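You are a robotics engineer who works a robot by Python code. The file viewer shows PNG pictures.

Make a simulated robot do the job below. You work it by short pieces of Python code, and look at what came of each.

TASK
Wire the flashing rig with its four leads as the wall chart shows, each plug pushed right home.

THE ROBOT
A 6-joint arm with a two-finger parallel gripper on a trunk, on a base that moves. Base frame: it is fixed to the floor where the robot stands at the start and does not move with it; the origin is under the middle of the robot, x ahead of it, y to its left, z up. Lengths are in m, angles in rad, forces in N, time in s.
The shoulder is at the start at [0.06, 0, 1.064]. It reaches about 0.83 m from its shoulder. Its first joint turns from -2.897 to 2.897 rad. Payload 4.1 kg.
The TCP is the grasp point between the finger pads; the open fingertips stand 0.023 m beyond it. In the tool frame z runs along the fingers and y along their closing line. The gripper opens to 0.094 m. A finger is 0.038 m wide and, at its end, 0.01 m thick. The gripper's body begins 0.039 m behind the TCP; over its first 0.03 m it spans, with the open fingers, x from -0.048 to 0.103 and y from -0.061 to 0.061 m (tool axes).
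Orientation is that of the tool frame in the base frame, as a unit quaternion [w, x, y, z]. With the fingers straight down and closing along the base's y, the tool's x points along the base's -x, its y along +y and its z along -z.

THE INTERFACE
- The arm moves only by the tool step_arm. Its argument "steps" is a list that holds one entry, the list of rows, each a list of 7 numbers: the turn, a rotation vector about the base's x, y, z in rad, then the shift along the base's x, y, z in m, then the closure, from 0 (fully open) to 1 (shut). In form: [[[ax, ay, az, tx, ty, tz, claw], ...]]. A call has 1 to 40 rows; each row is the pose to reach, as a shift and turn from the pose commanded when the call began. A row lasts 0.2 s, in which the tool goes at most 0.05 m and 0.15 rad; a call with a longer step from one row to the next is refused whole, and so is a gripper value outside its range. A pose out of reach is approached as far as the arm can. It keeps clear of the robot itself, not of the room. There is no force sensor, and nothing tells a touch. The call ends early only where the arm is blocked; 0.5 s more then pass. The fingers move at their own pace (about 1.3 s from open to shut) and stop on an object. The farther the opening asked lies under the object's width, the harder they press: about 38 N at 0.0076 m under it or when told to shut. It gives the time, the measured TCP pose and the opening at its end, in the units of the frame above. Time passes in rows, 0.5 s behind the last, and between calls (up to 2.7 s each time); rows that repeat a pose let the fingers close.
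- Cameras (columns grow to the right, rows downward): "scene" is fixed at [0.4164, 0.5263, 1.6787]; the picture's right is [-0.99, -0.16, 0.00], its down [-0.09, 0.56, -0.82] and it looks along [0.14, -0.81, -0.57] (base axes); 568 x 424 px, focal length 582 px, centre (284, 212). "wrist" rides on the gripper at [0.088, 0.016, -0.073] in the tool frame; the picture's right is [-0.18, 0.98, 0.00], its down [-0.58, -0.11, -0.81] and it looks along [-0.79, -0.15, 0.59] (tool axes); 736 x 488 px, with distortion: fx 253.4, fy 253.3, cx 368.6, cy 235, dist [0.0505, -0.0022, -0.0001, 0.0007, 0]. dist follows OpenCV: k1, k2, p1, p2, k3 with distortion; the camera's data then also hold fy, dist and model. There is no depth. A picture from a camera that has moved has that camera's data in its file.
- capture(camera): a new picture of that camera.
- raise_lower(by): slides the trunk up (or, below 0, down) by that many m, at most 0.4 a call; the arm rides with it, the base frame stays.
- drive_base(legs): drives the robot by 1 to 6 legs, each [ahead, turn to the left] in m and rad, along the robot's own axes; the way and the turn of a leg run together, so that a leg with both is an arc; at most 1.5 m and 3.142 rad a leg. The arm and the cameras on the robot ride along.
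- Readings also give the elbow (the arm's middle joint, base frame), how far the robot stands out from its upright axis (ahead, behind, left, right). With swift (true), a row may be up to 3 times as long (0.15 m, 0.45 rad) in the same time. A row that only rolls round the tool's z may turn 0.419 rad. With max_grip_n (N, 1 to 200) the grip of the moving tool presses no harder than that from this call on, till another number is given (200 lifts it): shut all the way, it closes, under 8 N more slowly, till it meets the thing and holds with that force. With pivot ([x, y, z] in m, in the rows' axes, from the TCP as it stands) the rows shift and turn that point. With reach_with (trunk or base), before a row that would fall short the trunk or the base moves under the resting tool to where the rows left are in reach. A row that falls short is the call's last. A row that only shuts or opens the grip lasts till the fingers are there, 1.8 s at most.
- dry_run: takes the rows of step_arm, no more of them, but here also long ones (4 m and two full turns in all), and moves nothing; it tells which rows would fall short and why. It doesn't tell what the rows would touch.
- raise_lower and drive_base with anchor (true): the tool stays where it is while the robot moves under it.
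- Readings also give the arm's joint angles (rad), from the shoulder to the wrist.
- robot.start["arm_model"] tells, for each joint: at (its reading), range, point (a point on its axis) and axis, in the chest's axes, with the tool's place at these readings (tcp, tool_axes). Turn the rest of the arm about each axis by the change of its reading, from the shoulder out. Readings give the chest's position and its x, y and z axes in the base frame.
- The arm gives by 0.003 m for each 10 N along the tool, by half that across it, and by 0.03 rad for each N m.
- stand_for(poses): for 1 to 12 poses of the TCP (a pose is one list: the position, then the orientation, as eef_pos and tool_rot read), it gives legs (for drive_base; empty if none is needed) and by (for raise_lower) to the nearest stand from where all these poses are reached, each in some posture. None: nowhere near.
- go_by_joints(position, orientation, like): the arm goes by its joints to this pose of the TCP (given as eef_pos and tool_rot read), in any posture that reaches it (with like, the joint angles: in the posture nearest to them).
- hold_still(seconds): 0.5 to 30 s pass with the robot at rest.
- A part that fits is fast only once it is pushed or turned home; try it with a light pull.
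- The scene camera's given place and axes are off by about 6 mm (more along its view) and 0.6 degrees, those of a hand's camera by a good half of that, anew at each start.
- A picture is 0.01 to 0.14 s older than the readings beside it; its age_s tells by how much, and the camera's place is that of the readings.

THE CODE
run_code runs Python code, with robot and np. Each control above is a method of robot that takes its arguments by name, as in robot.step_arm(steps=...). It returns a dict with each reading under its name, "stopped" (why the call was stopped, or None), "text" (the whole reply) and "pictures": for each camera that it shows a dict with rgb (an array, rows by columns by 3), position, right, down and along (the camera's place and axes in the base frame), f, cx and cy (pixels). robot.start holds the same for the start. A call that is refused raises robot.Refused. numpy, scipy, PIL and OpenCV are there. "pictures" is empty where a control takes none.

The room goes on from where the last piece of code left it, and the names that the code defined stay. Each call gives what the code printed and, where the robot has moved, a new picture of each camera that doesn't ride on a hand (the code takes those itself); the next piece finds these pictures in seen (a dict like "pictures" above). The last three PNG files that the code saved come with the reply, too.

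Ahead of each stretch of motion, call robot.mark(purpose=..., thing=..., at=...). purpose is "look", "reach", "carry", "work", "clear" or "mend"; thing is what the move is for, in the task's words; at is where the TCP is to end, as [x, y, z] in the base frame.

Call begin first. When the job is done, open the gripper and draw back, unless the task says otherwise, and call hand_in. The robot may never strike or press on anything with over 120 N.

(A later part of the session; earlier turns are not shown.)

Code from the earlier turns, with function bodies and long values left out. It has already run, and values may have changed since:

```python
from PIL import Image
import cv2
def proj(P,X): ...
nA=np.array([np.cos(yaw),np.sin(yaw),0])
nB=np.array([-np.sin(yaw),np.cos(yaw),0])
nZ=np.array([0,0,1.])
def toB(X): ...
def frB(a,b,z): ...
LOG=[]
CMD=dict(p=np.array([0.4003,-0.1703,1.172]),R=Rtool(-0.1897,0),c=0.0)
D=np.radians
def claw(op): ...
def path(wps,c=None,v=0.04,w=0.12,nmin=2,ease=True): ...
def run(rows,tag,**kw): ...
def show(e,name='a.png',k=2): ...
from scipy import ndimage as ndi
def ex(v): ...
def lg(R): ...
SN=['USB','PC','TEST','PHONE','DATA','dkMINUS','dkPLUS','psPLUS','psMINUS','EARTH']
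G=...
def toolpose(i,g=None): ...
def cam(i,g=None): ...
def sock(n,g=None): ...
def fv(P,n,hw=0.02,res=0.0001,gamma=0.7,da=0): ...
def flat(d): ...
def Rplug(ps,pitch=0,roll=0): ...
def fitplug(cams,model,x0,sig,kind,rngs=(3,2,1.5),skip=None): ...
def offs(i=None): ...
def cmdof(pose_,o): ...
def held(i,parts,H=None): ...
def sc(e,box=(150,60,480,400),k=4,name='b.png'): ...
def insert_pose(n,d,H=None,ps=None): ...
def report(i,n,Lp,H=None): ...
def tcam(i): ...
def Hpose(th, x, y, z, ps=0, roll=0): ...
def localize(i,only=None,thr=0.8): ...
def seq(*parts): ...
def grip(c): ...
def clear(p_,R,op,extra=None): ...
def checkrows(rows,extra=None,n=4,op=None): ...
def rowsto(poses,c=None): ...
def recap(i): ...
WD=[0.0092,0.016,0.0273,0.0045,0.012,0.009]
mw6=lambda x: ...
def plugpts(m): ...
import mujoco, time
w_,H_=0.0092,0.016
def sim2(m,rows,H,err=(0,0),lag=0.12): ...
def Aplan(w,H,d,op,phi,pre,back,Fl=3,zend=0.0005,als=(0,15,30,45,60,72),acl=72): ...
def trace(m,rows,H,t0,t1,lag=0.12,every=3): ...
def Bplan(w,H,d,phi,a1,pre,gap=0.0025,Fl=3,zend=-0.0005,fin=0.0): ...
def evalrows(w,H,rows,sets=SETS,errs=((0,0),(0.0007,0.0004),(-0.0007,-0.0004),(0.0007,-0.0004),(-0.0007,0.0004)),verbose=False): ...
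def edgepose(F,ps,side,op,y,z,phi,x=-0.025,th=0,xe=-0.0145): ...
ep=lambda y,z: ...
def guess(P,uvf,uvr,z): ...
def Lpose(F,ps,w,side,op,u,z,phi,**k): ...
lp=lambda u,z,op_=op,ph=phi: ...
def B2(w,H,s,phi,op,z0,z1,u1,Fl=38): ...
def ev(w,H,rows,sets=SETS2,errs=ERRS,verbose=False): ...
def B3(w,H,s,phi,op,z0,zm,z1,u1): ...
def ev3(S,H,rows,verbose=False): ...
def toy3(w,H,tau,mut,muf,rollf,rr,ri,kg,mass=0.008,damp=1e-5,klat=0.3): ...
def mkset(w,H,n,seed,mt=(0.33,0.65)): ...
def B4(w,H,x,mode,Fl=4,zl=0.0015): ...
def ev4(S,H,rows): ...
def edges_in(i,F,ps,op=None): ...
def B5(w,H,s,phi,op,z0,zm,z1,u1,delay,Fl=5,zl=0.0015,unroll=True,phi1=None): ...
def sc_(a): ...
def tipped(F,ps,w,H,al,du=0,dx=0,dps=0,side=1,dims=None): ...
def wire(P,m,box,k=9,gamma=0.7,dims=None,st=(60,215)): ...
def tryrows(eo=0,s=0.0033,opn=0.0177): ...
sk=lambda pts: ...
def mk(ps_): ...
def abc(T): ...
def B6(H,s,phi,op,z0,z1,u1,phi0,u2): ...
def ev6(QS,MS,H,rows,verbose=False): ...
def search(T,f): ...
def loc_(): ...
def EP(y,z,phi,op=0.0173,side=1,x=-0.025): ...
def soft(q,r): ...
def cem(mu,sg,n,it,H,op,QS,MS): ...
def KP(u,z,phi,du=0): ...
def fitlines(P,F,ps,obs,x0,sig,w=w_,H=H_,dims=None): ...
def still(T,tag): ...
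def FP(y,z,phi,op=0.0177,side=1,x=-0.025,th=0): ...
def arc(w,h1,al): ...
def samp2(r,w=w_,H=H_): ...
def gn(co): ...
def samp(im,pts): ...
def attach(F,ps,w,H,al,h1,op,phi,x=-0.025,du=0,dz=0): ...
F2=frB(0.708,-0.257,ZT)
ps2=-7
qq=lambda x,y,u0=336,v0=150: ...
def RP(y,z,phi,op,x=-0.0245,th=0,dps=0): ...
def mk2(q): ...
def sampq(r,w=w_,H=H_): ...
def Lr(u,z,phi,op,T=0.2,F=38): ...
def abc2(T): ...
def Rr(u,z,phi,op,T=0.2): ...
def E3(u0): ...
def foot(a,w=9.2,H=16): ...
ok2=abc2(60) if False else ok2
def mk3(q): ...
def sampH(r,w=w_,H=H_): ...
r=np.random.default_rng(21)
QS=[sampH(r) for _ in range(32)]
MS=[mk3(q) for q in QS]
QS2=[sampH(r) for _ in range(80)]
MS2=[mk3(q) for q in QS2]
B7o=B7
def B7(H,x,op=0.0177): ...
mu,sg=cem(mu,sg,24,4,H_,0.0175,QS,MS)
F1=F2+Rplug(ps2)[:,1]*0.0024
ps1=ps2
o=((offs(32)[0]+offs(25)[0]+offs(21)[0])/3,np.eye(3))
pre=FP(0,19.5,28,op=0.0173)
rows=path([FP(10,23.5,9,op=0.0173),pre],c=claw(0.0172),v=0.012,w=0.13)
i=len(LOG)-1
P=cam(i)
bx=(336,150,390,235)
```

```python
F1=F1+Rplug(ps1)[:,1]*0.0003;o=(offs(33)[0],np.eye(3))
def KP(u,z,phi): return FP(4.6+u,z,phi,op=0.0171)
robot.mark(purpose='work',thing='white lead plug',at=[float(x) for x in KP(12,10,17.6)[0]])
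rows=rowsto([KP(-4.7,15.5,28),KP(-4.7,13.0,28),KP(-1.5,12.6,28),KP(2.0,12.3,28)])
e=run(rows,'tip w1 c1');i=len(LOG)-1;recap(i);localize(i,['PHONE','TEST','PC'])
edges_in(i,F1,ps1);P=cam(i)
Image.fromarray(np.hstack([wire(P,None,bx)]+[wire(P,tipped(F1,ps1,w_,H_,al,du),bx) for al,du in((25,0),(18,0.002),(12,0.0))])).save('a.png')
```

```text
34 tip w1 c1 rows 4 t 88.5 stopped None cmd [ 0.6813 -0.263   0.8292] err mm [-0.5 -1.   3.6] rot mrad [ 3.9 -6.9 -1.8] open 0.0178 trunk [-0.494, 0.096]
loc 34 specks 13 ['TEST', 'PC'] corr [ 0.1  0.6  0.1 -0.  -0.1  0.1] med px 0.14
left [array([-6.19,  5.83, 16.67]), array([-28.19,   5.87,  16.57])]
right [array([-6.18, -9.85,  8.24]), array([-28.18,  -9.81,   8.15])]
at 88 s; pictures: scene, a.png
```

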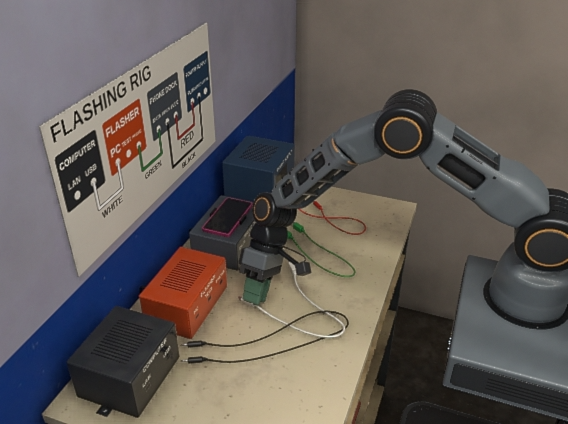

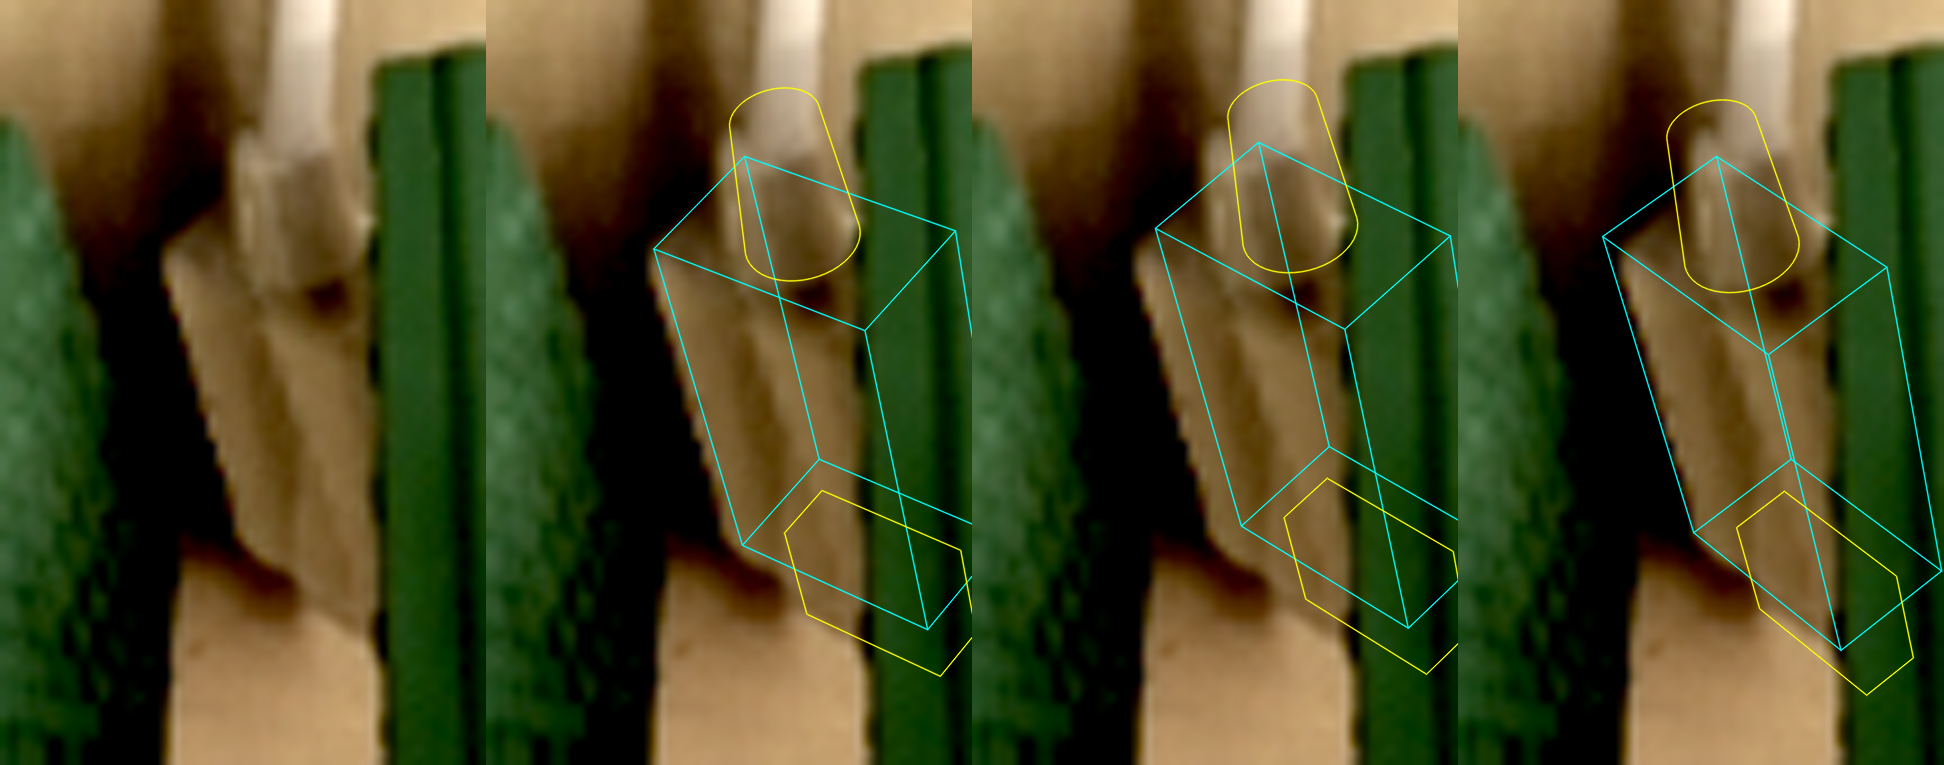

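```python
rows=rowsto([KP(5.7,11.9,28),KP(8.4,11.1,25),KP(11,10.3,21),KP(12.4,10,17.6)]);checkrows(rows,op=0.0171)
e=run(rows,'tip w1 c2');i=len(LOG)-1;recap(i);localize(i,['PHONE','TEST','PC'])
edges_in(i,F1,ps1);P=cam(i)
Image.fromarray(np.hstack([wire(P,None,bx)]+[wire(P,tipped(F1,ps1,w_,H_,al,du),bx) for al,du in((62,0),(52,0.002),(42,0.004))])).save('a.png')
```

```text
clearance mm [(('fingers', 'bench'), -1.0), (('block', 'flash'), 28.0), (('rail', 'bench'), 35.3), (('block', 'dock'), 43.7)]
35 tip w1 c2 rows 4 t 89.7 stopped None cmd [ 0.683  -0.2495  0.83  ] err mm [-0.2 -0.6 -1.2] rot mrad [-2.4 -1.9 -1.1] open 0.0172 trunk [-0.494, 0.096]
loc 35 specks 13 ['PC'] corr [-0.   0.2 -0.9  0.1  0.4  0.5] med px 0.09
left [array([-5.88, 16.5 ,  9.63]), array([-27.88,  16.57,   9.62])]
right [array([-5.92,  0.1 ,  4.46]), array([-27.92,   0.17,   4.45])]
at 90 s; pictures: scene, a.png
```

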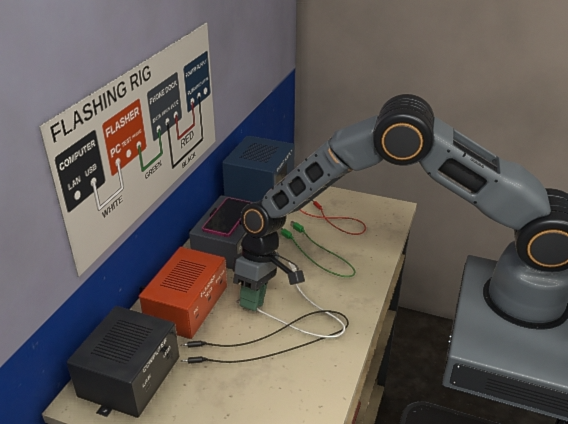

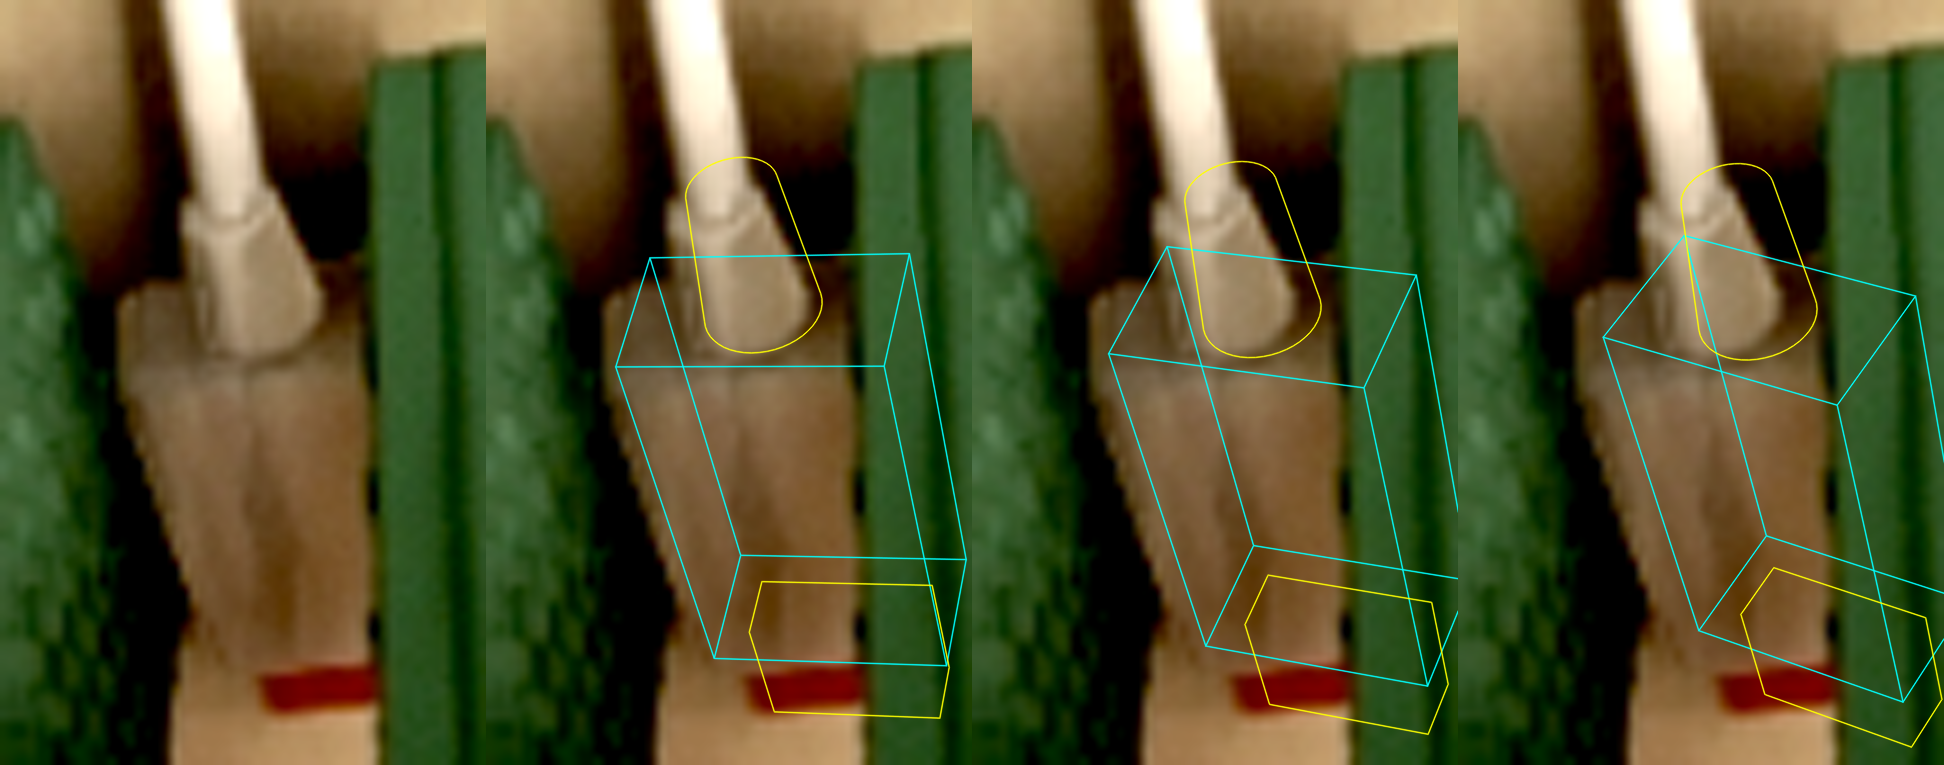

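```python
robot.mark(purpose='reach',thing='white lead plug',at=[float(x) for x in CMD['p']])
e=run(seq(grip(1.0)),'grip w1');i=len(LOG)-1;recap(i);localize(i,['PHONE','TEST','PC'])
edges_in(i,F1,ps1);P=cam(i)
Image.fromarray(np.hstack([wire(P,None,bx)]+[wire(P,tipped(F1,ps1,w_,H_,al,du),bx) for al,du in((72.4,-0.0035),)])).save('a.png');sc(e,(150,200,400,400),6,'c.png')
```

```text
36 grip w1 rows 1 t 90.6 stopped None cmd [ 0.683  -0.2495  0.83  ] err mm [-0.7 -0.5 -1.2] rot mrad [-2.4 -1.9 -1.1] open 0.016 trunk [-0.494, 0.096]
loc 36 specks 13 ['PC'] corr [ 0.1  0.2 -0.2  0.2  0.4  0.4] med px 0.17
left [array([-6.39, 15.98,  9.3 ]), array([-28.39,  16.03,   9.3 ])]
right [array([-6.42,  0.72,  4.48]), array([-28.42,   0.77,   4.48])]
at 91 s; pictures: scene, a.png, c.png
```

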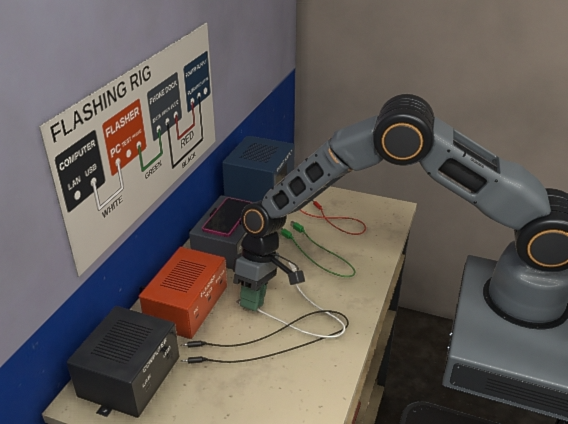

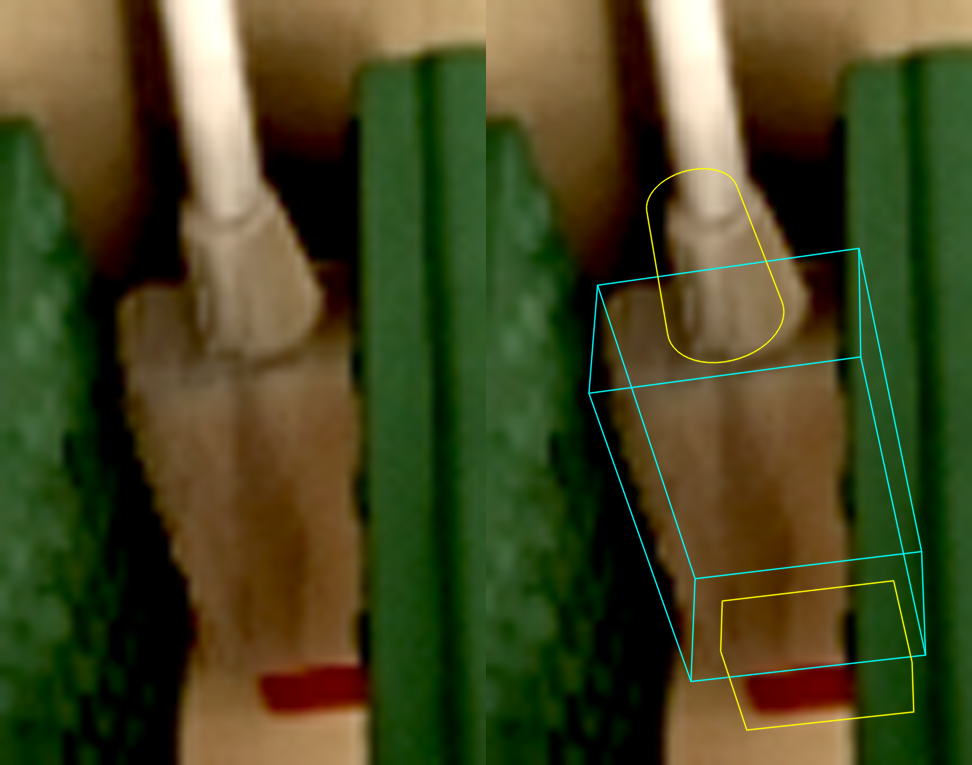

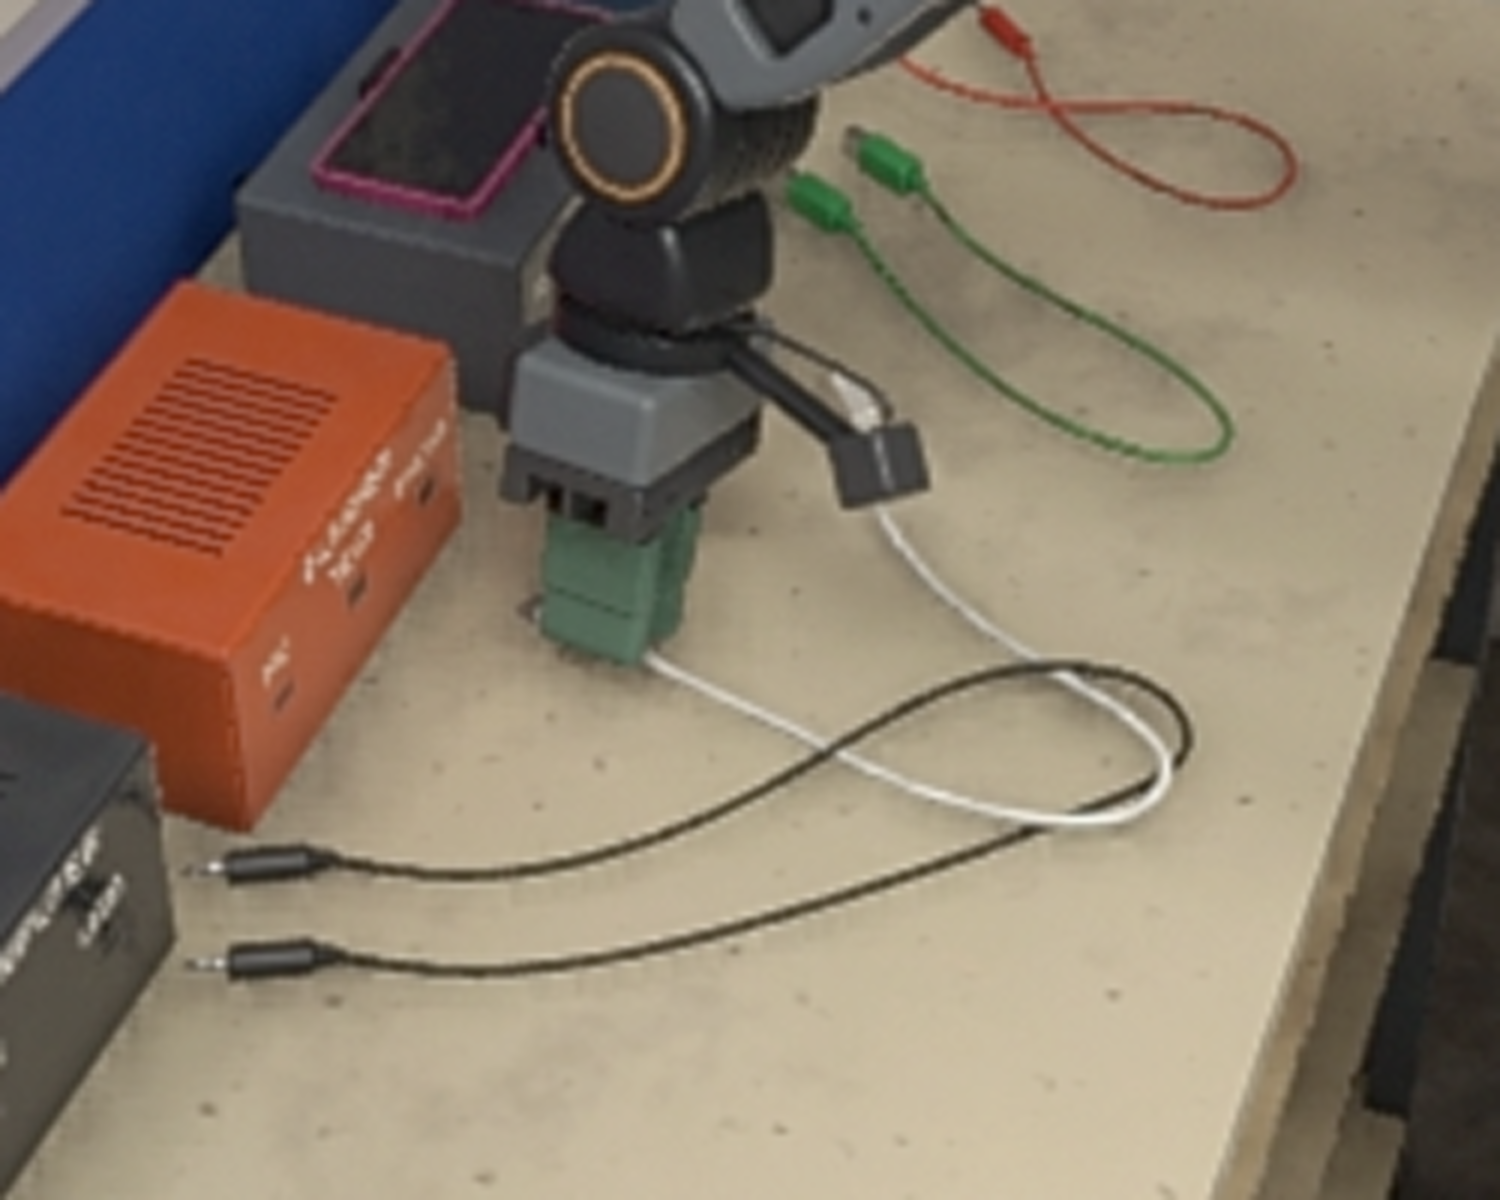

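```python
HRw,Hpw=Hpose(0,0.0254,0,-0.0232);H=(HRw,Hpw);print(HRw,Hpw)
o=(offs(36)[0]*0.5,np.eye(3))
tgt=cmdof(insert_pose('USB',0.045,H),o)
p0=CMD['p'];R0=CMD['R'];Rm=lambda t:ex(lg(tgt[1]@R0.T)*t)@R0
w1_=(p0+nZ*0.018+nB*0.008-nA*0.002,Rm(0.15));w2_=(frB(0.676,-0.17,0.868),Rm(0.6))
rows=path([w1_,w2_,tgt],v=0.035,w=0.1);print(len(rows));checkrows(rows,op=0.016)
checkrows(rowsto([cmdof(insert_pose('USB',0.0,H),o)]),op=0.016)
robot.mark(purpose='carry',thing='white lead plug to COMPUTER USB',at=[float(x) for x in insert_pose('USB',0.0,H)[0]])
e=run(rows,'USB 45');i=len(LOG)-1;recap(i);localize(i,['USB','PC','LAN'] if 'LAN' in SN else ['USB','PC'])
show(e);sc(e,(100,200,400,410),5,'b.png');P=cam(i)
Image.fromarray(np.hstack([wire(P,None,(336,150,390,245),st=(20,215)),wire(P,held(i,flat(WD),H)[0:1]+(held(i,None,H)[1]@ex([D(90),0,0]),held(i,None,H)[2]),(336,150,390,245),st=(20,215))])).save('c.png')
```

```text
[[-1.  0.  0.]
 [ 0.  1.  0.]
 [ 0.  0. -1.]] [-0.0254  0.      0.0232]
9
clearance mm [(('fingers', 'bench'), 12.5), (('block', 'comp'), 24.4), (('block', 'flash'), 29.1), (('rail', 'comp'), 45.6)]
clearance mm [(('rail', 'comp'), 2.3), (('fingers', 'comp'), 6.5), (('block', 'comp'), 9.2), (('rail', 'flash'), 31.2)]
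37 USB 45 rows 9 t 92.9 stopped None cmd [ 0.6897 -0.032   0.8642] err mm [-1.6  0.3 -0.8] rot mrad [ 4.2 -1.6  0.8] open 0.016 trunk [-0.494, 0.096]
loc 37 specks 8 ['PC'] corr [-0.4 -0.5  2.8 -0.6 -0.5  0.3] med px 0.21
at 93 s; pictures: scene, a.png, b.png, c.png
```

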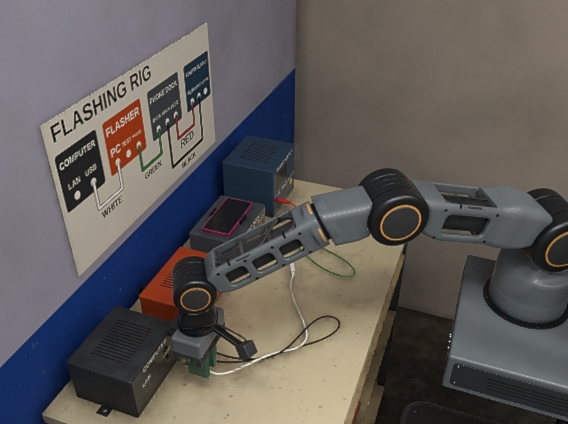

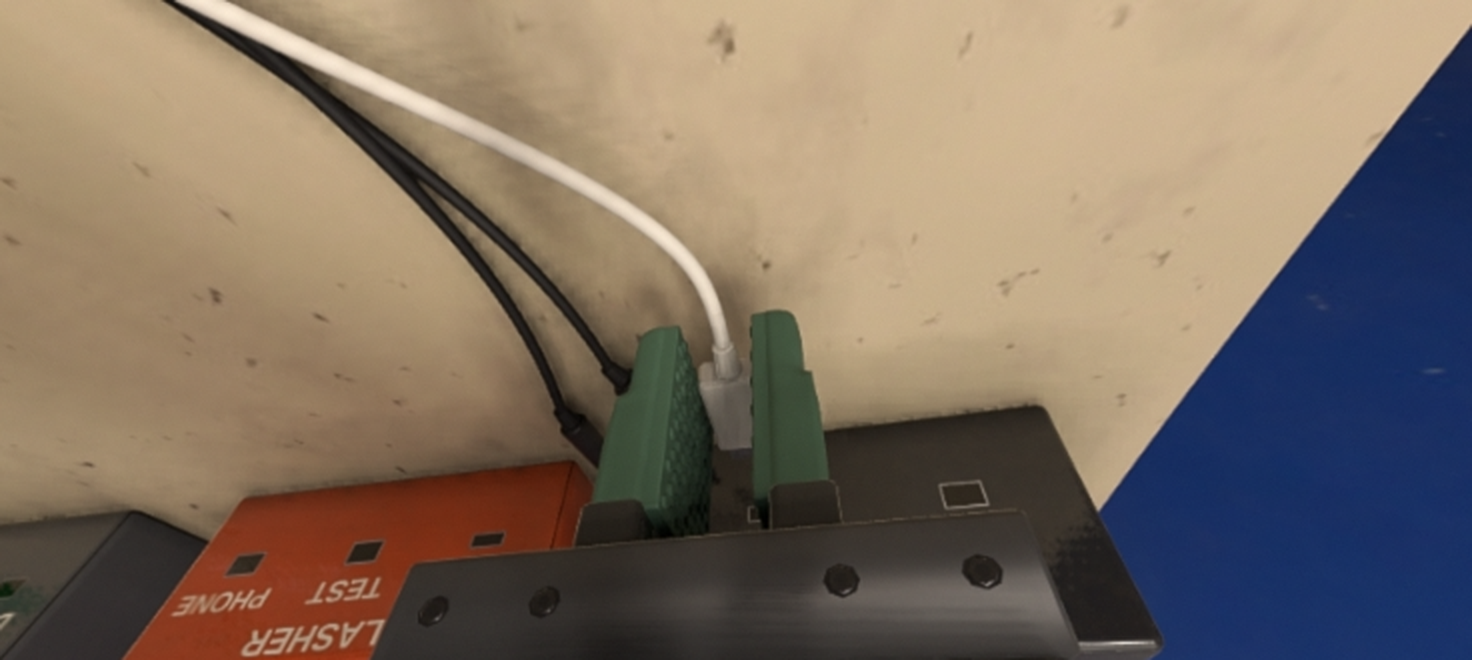

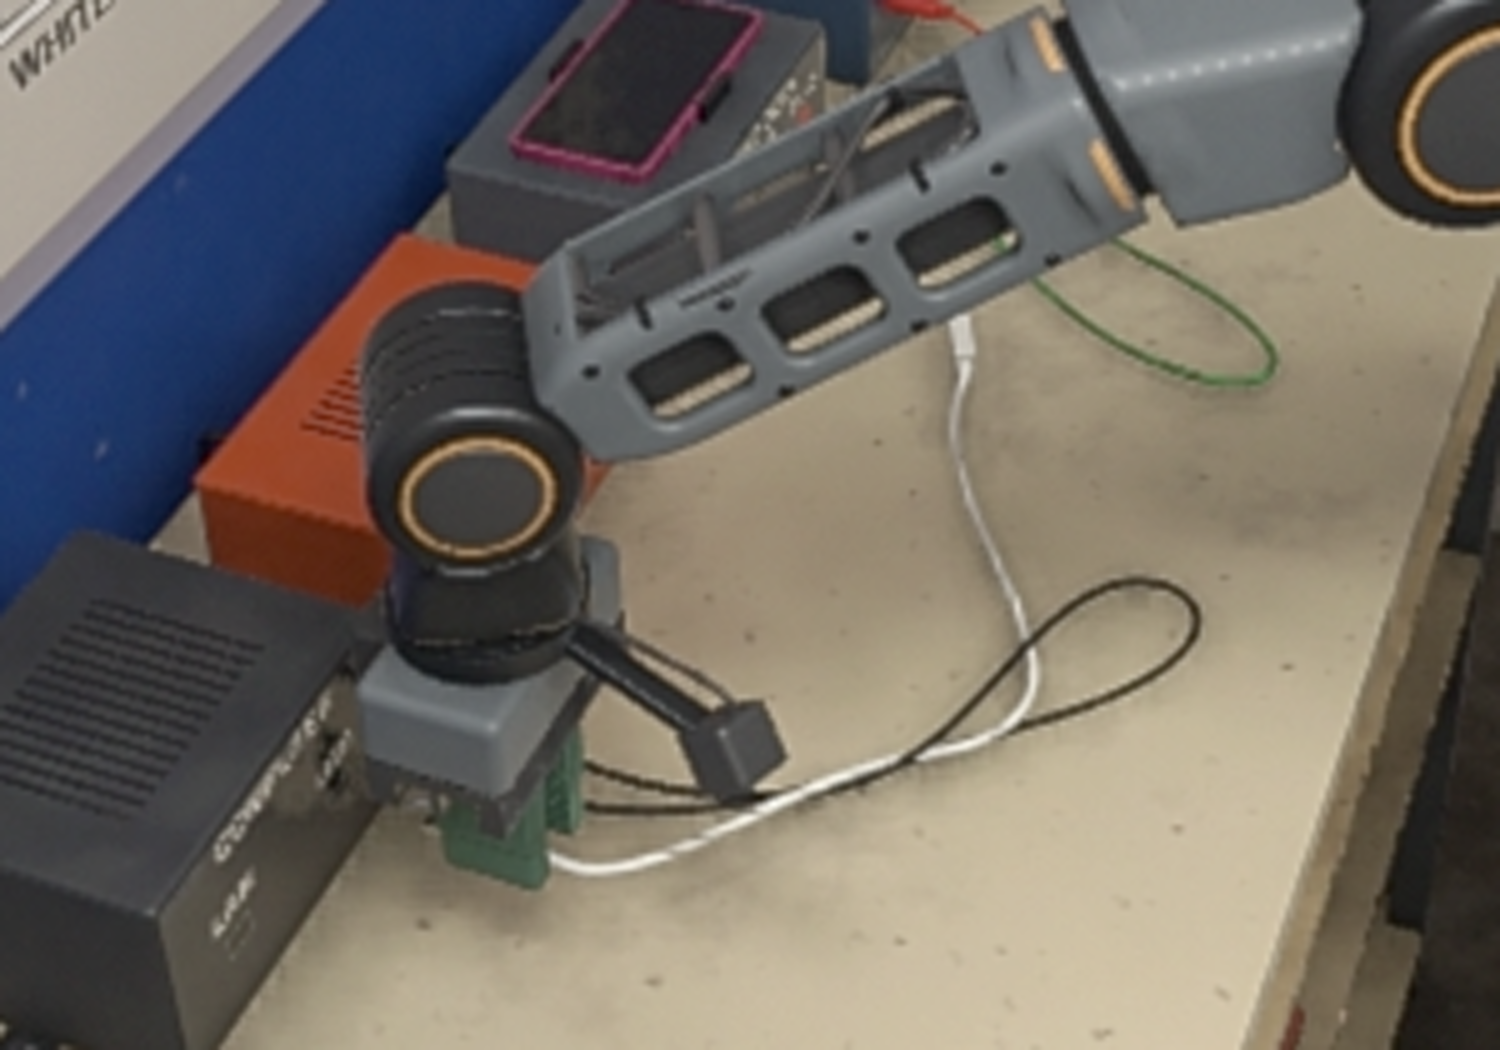

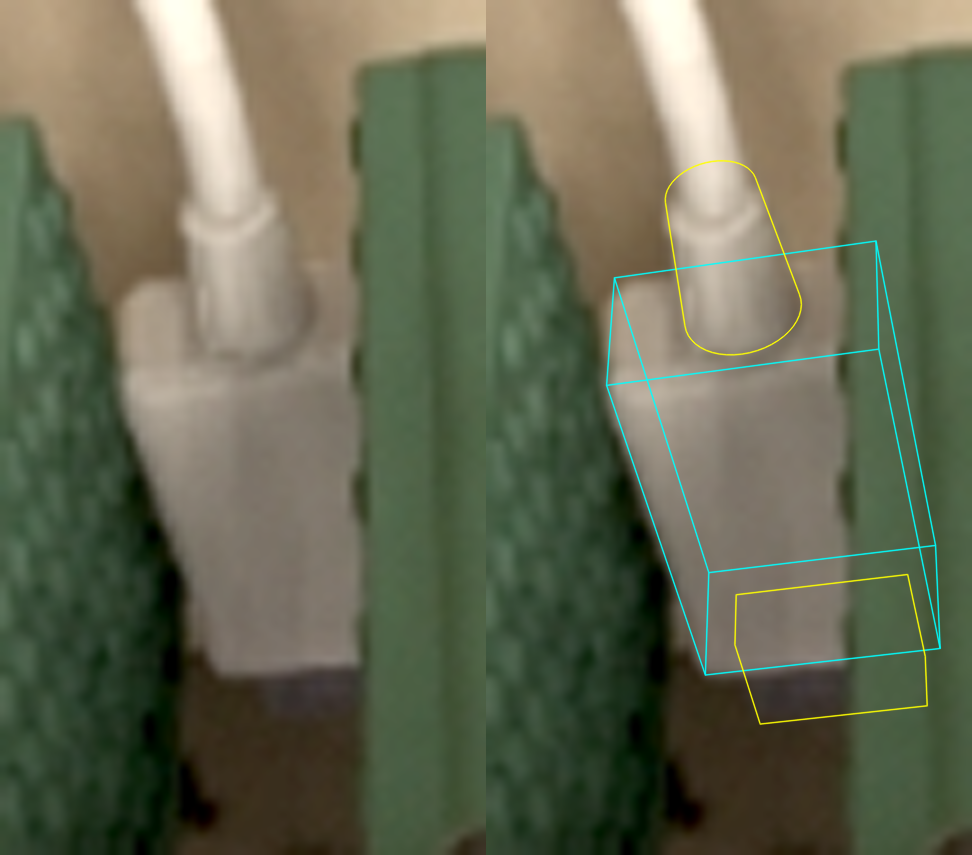

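```python
print(SN)
def mh(dims):
    def f(x): # x,y,z (mm-free, m), pitch(nose down +), roll, yaw in the tool frame
        B=np.diag([-1.,1,-1]);R=B@ex([0,0,D(x[5])])@ex([0,D(x[3]),0])@ex([D(x[4]),0,0])
        return flat(dims),R@ex([D(90),0,0]),B@np.array(x[:3])
    return f
skw=lambda pts:(pts[:,0]>374.3)|((pts[:,1]<190)&(pts[:,0]>354)&(pts[:,0]<373))
xh=fitplug([tcam(37)],mh(WD),[0.0254,0,-0.0232,0,0,0],[0.002,0.0001,0.0015,3,5,0.3],'white',skip=skw)
b2=(336,160,390,240)
Image.fromarray(np.hstack([wire(tcam(37),mh(WD)(xh),b2,k=11,st=(20,215)),wire(tcam(36),mh(WD)(xh),b2,k=11,st=(20,215))])).save('a.png')
Image.fromarray(np.hstack([fv(cam(37),'USB',gamma=0.5),fv(cam(37),'PC'),fv(cam(0),'USB',gamma=0.5)])).save('b.png')
```

```text
['USB', 'PC', 'TEST', 'PHONE', 'DATA', 'dkMINUS', 'dkPLUS', 'psPLUS', 'psMINUS', 'EARTH']
fit [ 0.0246 -0.     -0.0219 -0.3127 -0.7196 -0.1213] n [52] med px 0.15
at 93 s; pictures: a.png, b.png
```

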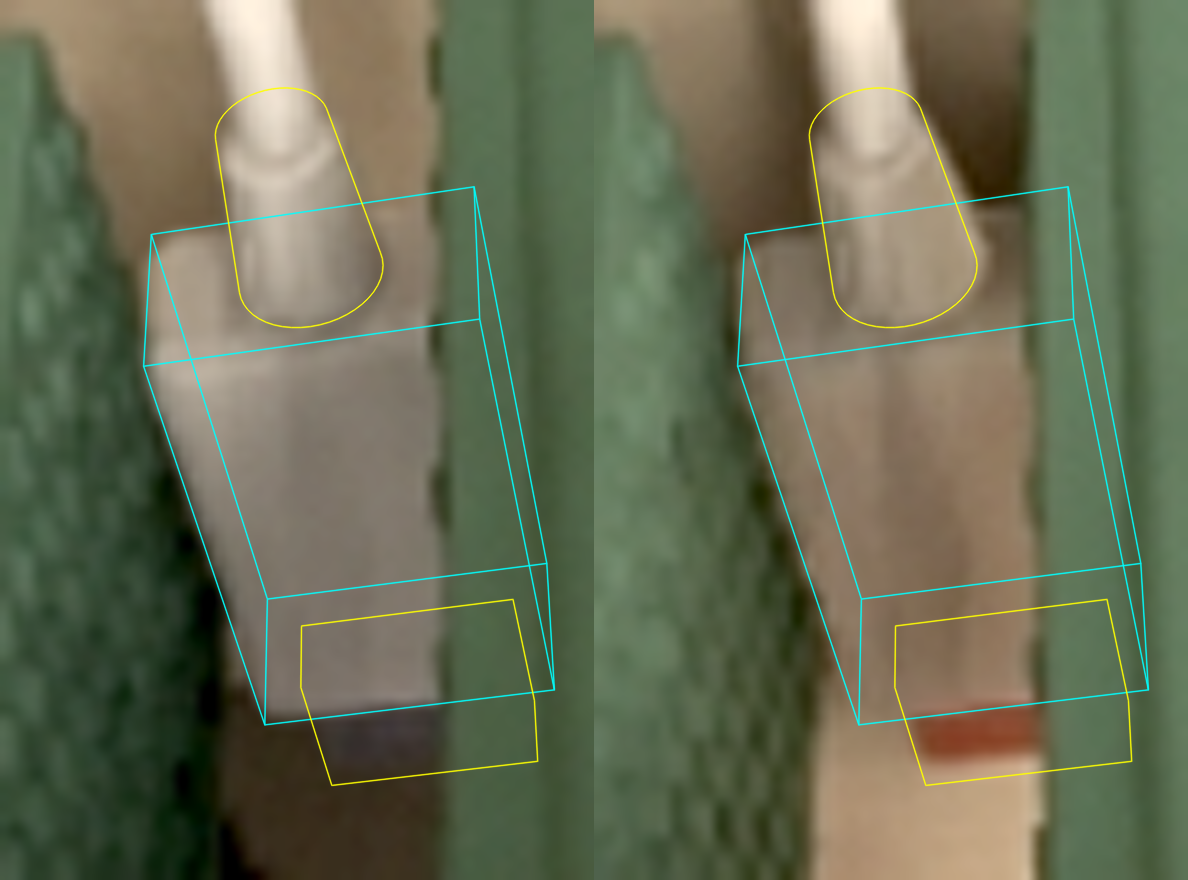

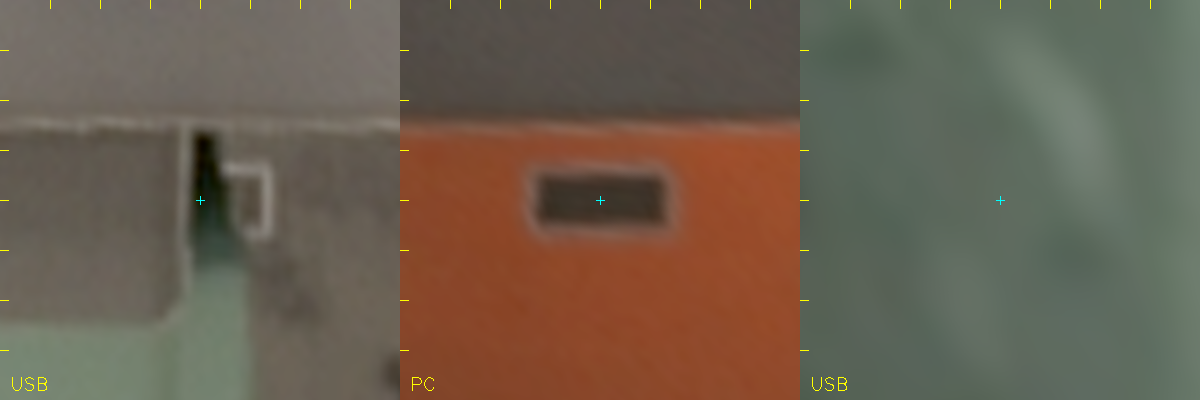

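```python
obs=[('rB','fB',[qq(170,290),qq(200,400),qq(230,505)]),('fB','fC',[qq(262,566),qq(300,592),qq(335,622),qq(362,642)]),('rB','rB',[qq(162,252)]),('rA','rB',[qq(195,222)])]
x34,m34=fitlines(cam(34),F1,ps1,obs,[20,0,0,0,0,0],np.array([20,0.003,0.003,2,0.3,0.0001]))
R,p_=toolpose(34);print('front in tool x',np.round(1000*R.T@(m34[2]-p_),2),'left edge in plug',np.round(1000*m34[1].T@(p_+R@np.array([0,0.0089,0.023])-m34[2]),2))
obs=[('rB','fB',[qq(197,205),qq(228,330),qq(255,440)]),('fB','fC',[qq(272,478),qq(310,530),qq(345,572)]),('rB','rB',[qq(188,160)])]
x33,m33=fitlines(cam(33),F1,ps1,obs,[0,0,0,0,0,0],np.array([0.3,0.003,0.003,2,0.3,0.0001]))
R,p_=toolpose(34);print('front in tool x',np.round(1000*R.T@(m33[2]-p_),2))
for wd in(0.016,0.0164):
  for zz in(0.0219,0.0225,0.0231):
    d_=list(WD);d_[1]=wd;print(wd,zz,end=' ');x_=fitplug([tcam(37)],mh(d_),[0.0254,0,-zz,0,0,0],[0.002,0.0003,0.00001,3,5,0.3],'white',skip=skw)
Image.fromarray(np.hstack([wire(cam(33),m33,bx),wire(cam(34),m34,bx)])).save('a.png')
```

```text
[12.1 -0.3  1.2 -1.5  0.1  0. ] res [-0.  -0.2 -0.8  1.1 -0.2  0.3 -0.1 -0.6 -0.5  0.9]
front in tool x [-26.42   1.3   27.89] left edge in plug [-26.54   2.01   8.42]
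[ 0.  -1.   0.5 -1.6  0.   0. ] res [ 0.1 -0.  -0.   0.1  0.5 -0.4 -0.3  0.2]
front in tool x [-25.71  -1.2   27.44]
0.016 0.0219 fit [ 0.0245 -0.     -0.0219 -0.1908 -0.8364 -0.1926] n [51] med px 0.15
0.016 0.0225 fit [ 0.0252 -0.0002 -0.0225 -0.5483 -0.7066 -0.1446] n [52] med px 0.15
0.016 0.0231 fit [ 0.0259 -0.0004 -0.0231 -1.1689 -1.007  -0.0675] n [52] med px 0.14
0.0164 0.0219 fit [ 0.0246  0.0001 -0.0219 -0.4265 -0.7833 -0.2083] n [52] med px 0.15
0.0164 0.0225 fit [ 0.0253 -0.     -0.0225 -0.995  -0.8361 -0.0982] n [52] med px 0.13
0.0164 0.0231 fit [ 0.0258 -0.0002 -0.0231 -0.7736 -0.8384 -0.1275] n [52] med px 0.14
at 93 s; pictures: a.png
```

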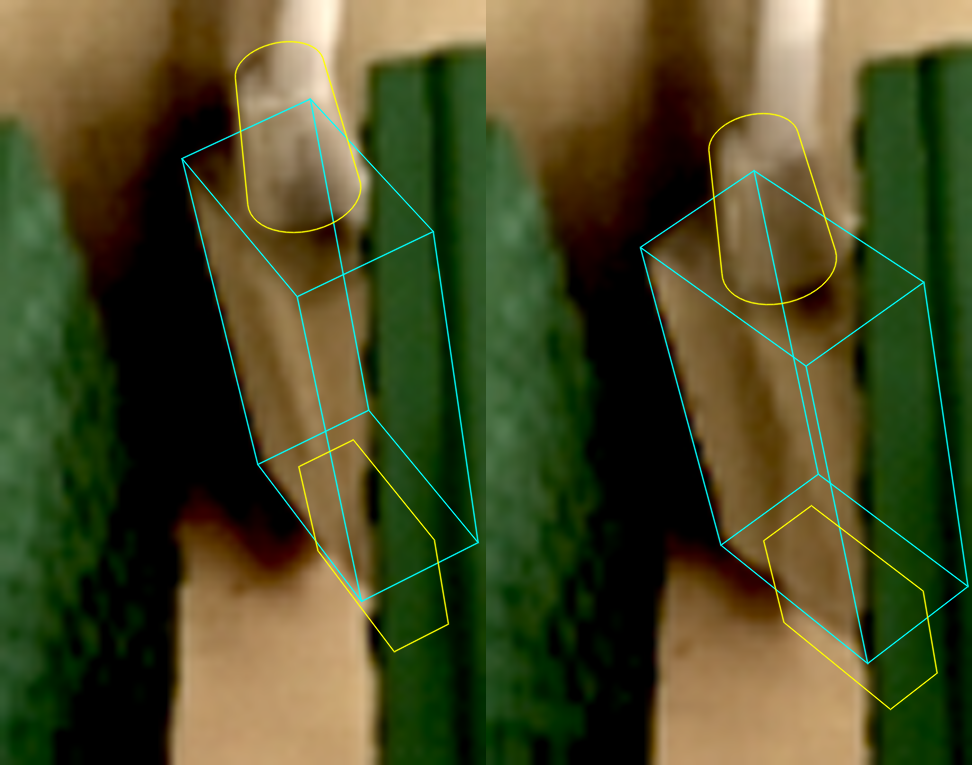

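```python
def hedge(rgb,us,v0,v1,f,sgn):
    F=cv2.GaussianBlur(f(rgb.astype(np.float32)),(0,0),0.6);t=np.arange(v0,v1,0.05);out=[]
    for u in us:
        g=sgn*np.gradient(ndi.map_coordinates(F,[t,np.full_like(t,u)],order=3));w=np.maximum(g-0.5*g.max(),0);out.append((w*t).sum()/w.sum())
    c=np.polyfit(us,out,1);return np.degrees(np.arctan(c[0])),np.polyval(c,np.mean(us)),np.round(np.std(out-np.polyval(c,us)),2)
Bl=lambda x:x[...,2];Gr=lambda x:x[...,1]
for key in('P0','P'):
    print(key,'body front 37',hedge(LOG[37][key]['rgb'],np.arange(362,375),221,227,Gr,-1),'rear 37',hedge(LOG[37][key]['rgb'],np.r_[352:356,371:375],176,184,Bl,1))
    for j in(35,36): print(key,'tip front',j,hedge(LOG[j][key]['rgb'],np.arange(367,375),226,232,Gr,1),'tip base',hedge(LOG[j][key]['rgb'],np.arange(366,375),221,226.5,Gr,-1))
for ro in(-3,0,3):
    m=mh(WD)([0.0255,0,-0.0228,-0.7,ro,0]);Rn=m[1]@ex([-D(90),0,0])
    def sl(x,z): a,b=proj(tcam(37),m[2]+np.array([[x,-0.005,z],[x,0.003,z]])@Rn.T);return round(np.degrees(np.arctan2(b[1]-a[1],b[0]-a[0])),2),round((a[1]+b[1])/2,2)
    print(ro,sl(0,0.0046),sl(0.009,0.00225),sl(-0.0273,-0.0046))
```

```text
P0 body front 37 (np.float64(-6.0280317971894615), np.float64(224.03464549662655), np.float64(0.1)) rear 37 (np.float64(-6.547906242013879), np.float64(179.69647190310906), np.float64(0.34))
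P0 tip front 35 (np.float64(-5.732694856842704), np.float64(228.57519628263972), np.float64(0.05)) tip base (np.float64(-9.071644294925262), np.float64(224.01535060418223), np.float64(0.13))
P0 tip front 36 (np.float64(-5.273268561849243), np.float64(228.57493096559955), np.float64(0.02)) tip base (np.float64(-9.031236685936685), np.float64(224.03211693988135), np.float64(0.15))
P body front 37 (np.float64(-5.918372505948558), np.float64(224.02247989047873), np.float64(0.09)) rear 37 (np.float64(-6.405504915154738), np.float64(179.67608605799705), np.float64(0.34))
P tip front 35 (np.float64(-5.798576225498916), np.float64(228.55723926634278), np.float64(0.05)) tip base (np.float64(-8.992346145740385), np.float64(224.00738983995157), np.float64(0.13))
P tip front 36 (np.float64(-5.398251236477831), np.float64(228.5912470615053), np.float64(0.03)) tip base (np.float64(-9.078651118366693), np.float64(224.0084820264154), np.float64(0.17))
-3 (np.float64(-8.72), np.float64(223.79)) (np.float64(-8.55), np.float64(229.85)) (np.float64(-9.98), np.float64(179.05))
0 (np.float64(-6.41), np.float64(223.78)) (np.float64(-6.19), np.float64(229.81)) (np.float64(-8.0), np.float64(178.91))
3 (np.float64(-4.08), np.float64(223.75)) (np.float64(-3.82), np.float64(229.76)) (np.float64(-5.99), np.float64(178.79))
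at 93 s; pictures: none, as the robot has not moved
```

```python
def Hflat(x,y,z,pitch=0,roll=0,ps=0):
    B=np.diag([-1.,1,-1]);return B@ex([0,0,D(ps)])@ex([0,D(pitch),0])@ex([D(roll),0,0]),B@np.array([x,y,-z])
def heldflat(i,dims,H):
    _,R,p_=held(i,None,H);return flat(dims),R@ex([D(90),0,0]),p_
H=Hflat(0.0256,0,0.0228,-0.4,0.7);dS=nB*0.0003
report(37,'USB',0.009,H)
o=offs(37)
def IP(n,d): p_,R=insert_pose(n,d,H);return cmdof((p_+dS,R),o)
rows=path([IP('USB',0.0125)],v=0.014);checkrows(rows,op=0.016)
e=run(rows,'USB 12');i=len(LOG)-1;recap(i);localize(i,['PC','TEST']);report(i,'USB',0.009,H)
P=cam(i)
def slotov(P,n,hw,hh,box,k=11,m=None,st=(20,215),d=0):
    im=wire(P,m,box,k=k,st=st);X=sock(n)+d+np.array([[0,a,b] for a,b in((hw,hh),(-hw,hh),(-hw,-hh),(hw,-hh))])@np.array([nA,nB+G['dy']*nA,nZ])
    cv2.polylines(im,[np.round(((proj(P,X)-box[:2]+.5)*k-.5)*16).astype(np.int32)],True,(255,0,255),1,cv2.LINE_AA,4);return im
b3=(345,200,390,250)
Image.fromarray(np.hstack([wire(P,None,b3,k=14,st=(10,215),gamma=0.55),slotov(P,'USB',0.00715,0.0034,b3,14,heldflat(i,WD,H),d=dS)])).save('a.png');show(e,'b.png')
```

```text
view 37 shoulder-sock mm [-45.94   0.49   0.43] tip-sock [-36.94   0.47   0.51] roll,pitch(down+),yaw [ 0.92 -0.51  0.12] | tool-cmd [-1.05 -0.02 -0.21] [ 3.8 -2.   2.1]
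clearance mm [(('block', 'comp'), 8.3), (('rail', 'comp'), 11.5), (('fingers', 'comp'), 17.5), (('rail', 'flash'), 34.5)]
38 USB 12 rows 4 t 94.5 stopped None cmd [ 0.7233 -0.0317  0.864 ] err mm [-2.  -1.5 -0.2] rot mrad [-0.3 -6.4  1. ] open 0.016 trunk [-0.494, 0.096]
loc 38 specks 6 ['PC', 'TEST'] corr [-0.3 -0.7 -0.   0.2 -0.1 -0.1] med px 0.09
view 38 shoulder-sock mm [-12.99  -1.36   0.57] tip-sock [-3.99 -1.42  0.6 ] roll,pitch(down+),yaw [-0.25 -0.21 -0.07] | tool-cmd [-1.61 -1.62  0.26] [-0.5 -5.5  0.9]
at 94 s; pictures: scene, a.png, b.png
```

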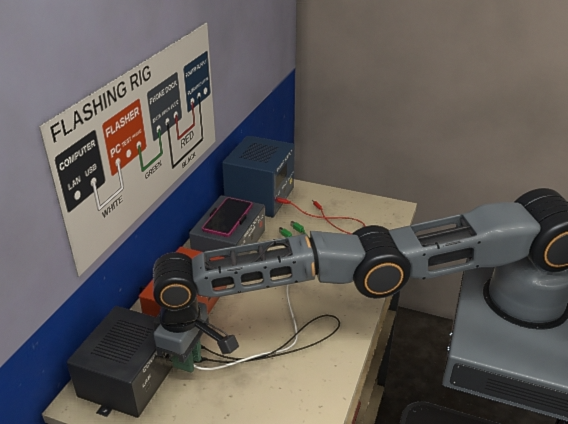

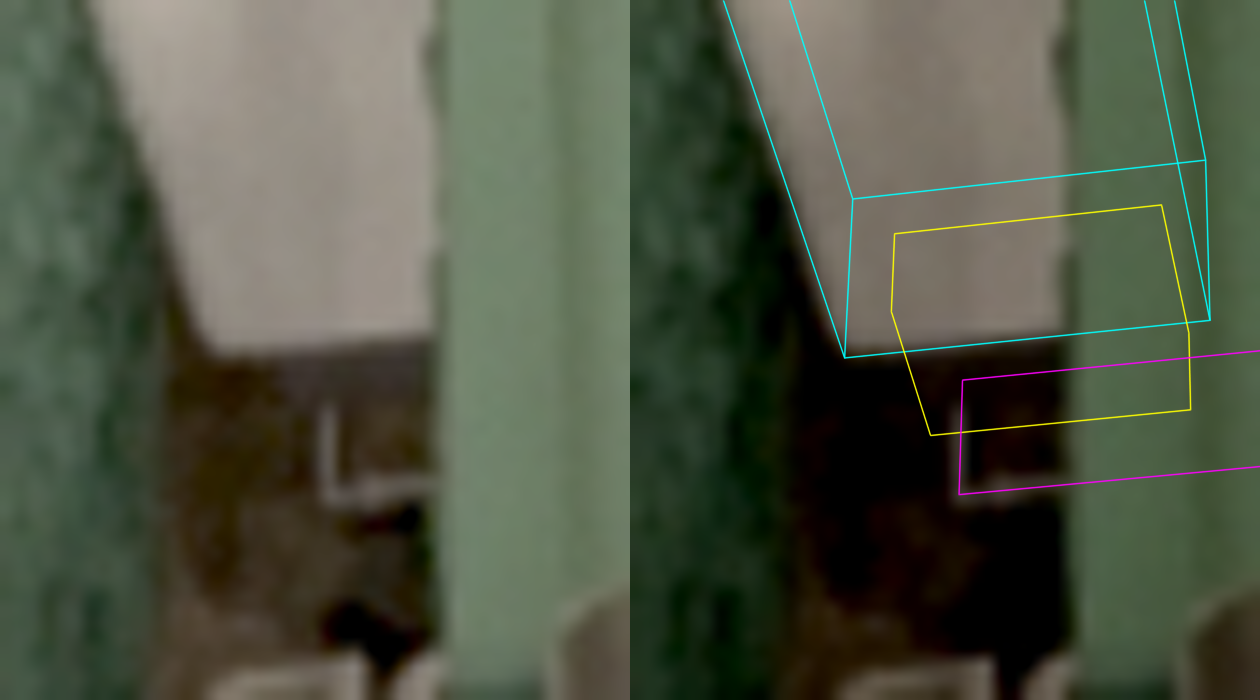

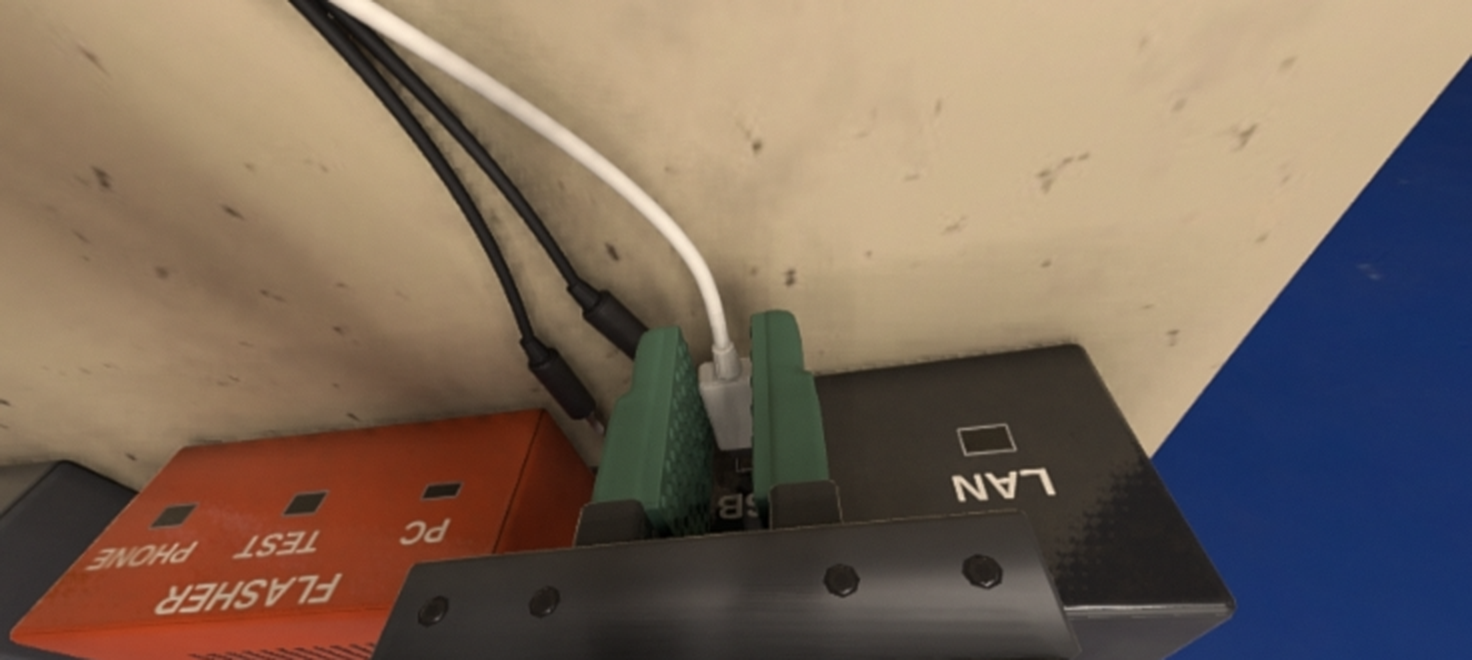

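```python
dS=nB*0.0002;o=offs(38)
rows=path([IP('USB',0.0102)],v=0.003)
e=run(rows,'USB 10');i=len(LOG)-1;recap(i);localize(i,['PC','TEST']);report(i,'USB',0.009,H);P=cam(i)
Image.fromarray(np.hstack([wire(P,None,b3,k=14,st=(10,215),gamma=0.55),slotov(P,'USB',0.00715,0.0034,b3,14,heldflat(i,WD,H),d=dS)])).save('a.png')
```

```text
39 USB 10 rows 3 t 95.6 stopped None cmd [ 0.7262 -0.0302  0.8635] err mm [-3.8 -3.3 -0. ] rot mrad [ 3.  -5.3  1.7] open 0.016 trunk [-0.494, 0.096]
loc 39 specks 7 ['PC', 'TEST'] corr [ 0.1 -0.6 -0.8  0.1 -0.1 -0.3] med px 0.11
view 39 shoulder-sock mm [-12.71  -0.99  -0.36] tip-sock [-3.71 -1.04 -0.36] roll,pitch(down+),yaw [ 0.21  0.   -0.05] | tool-cmd [-4.12 -2.92 -0.1 ] [ 3.1 -5.5 -0. ]
at 96 s; pictures: scene, a.png
```

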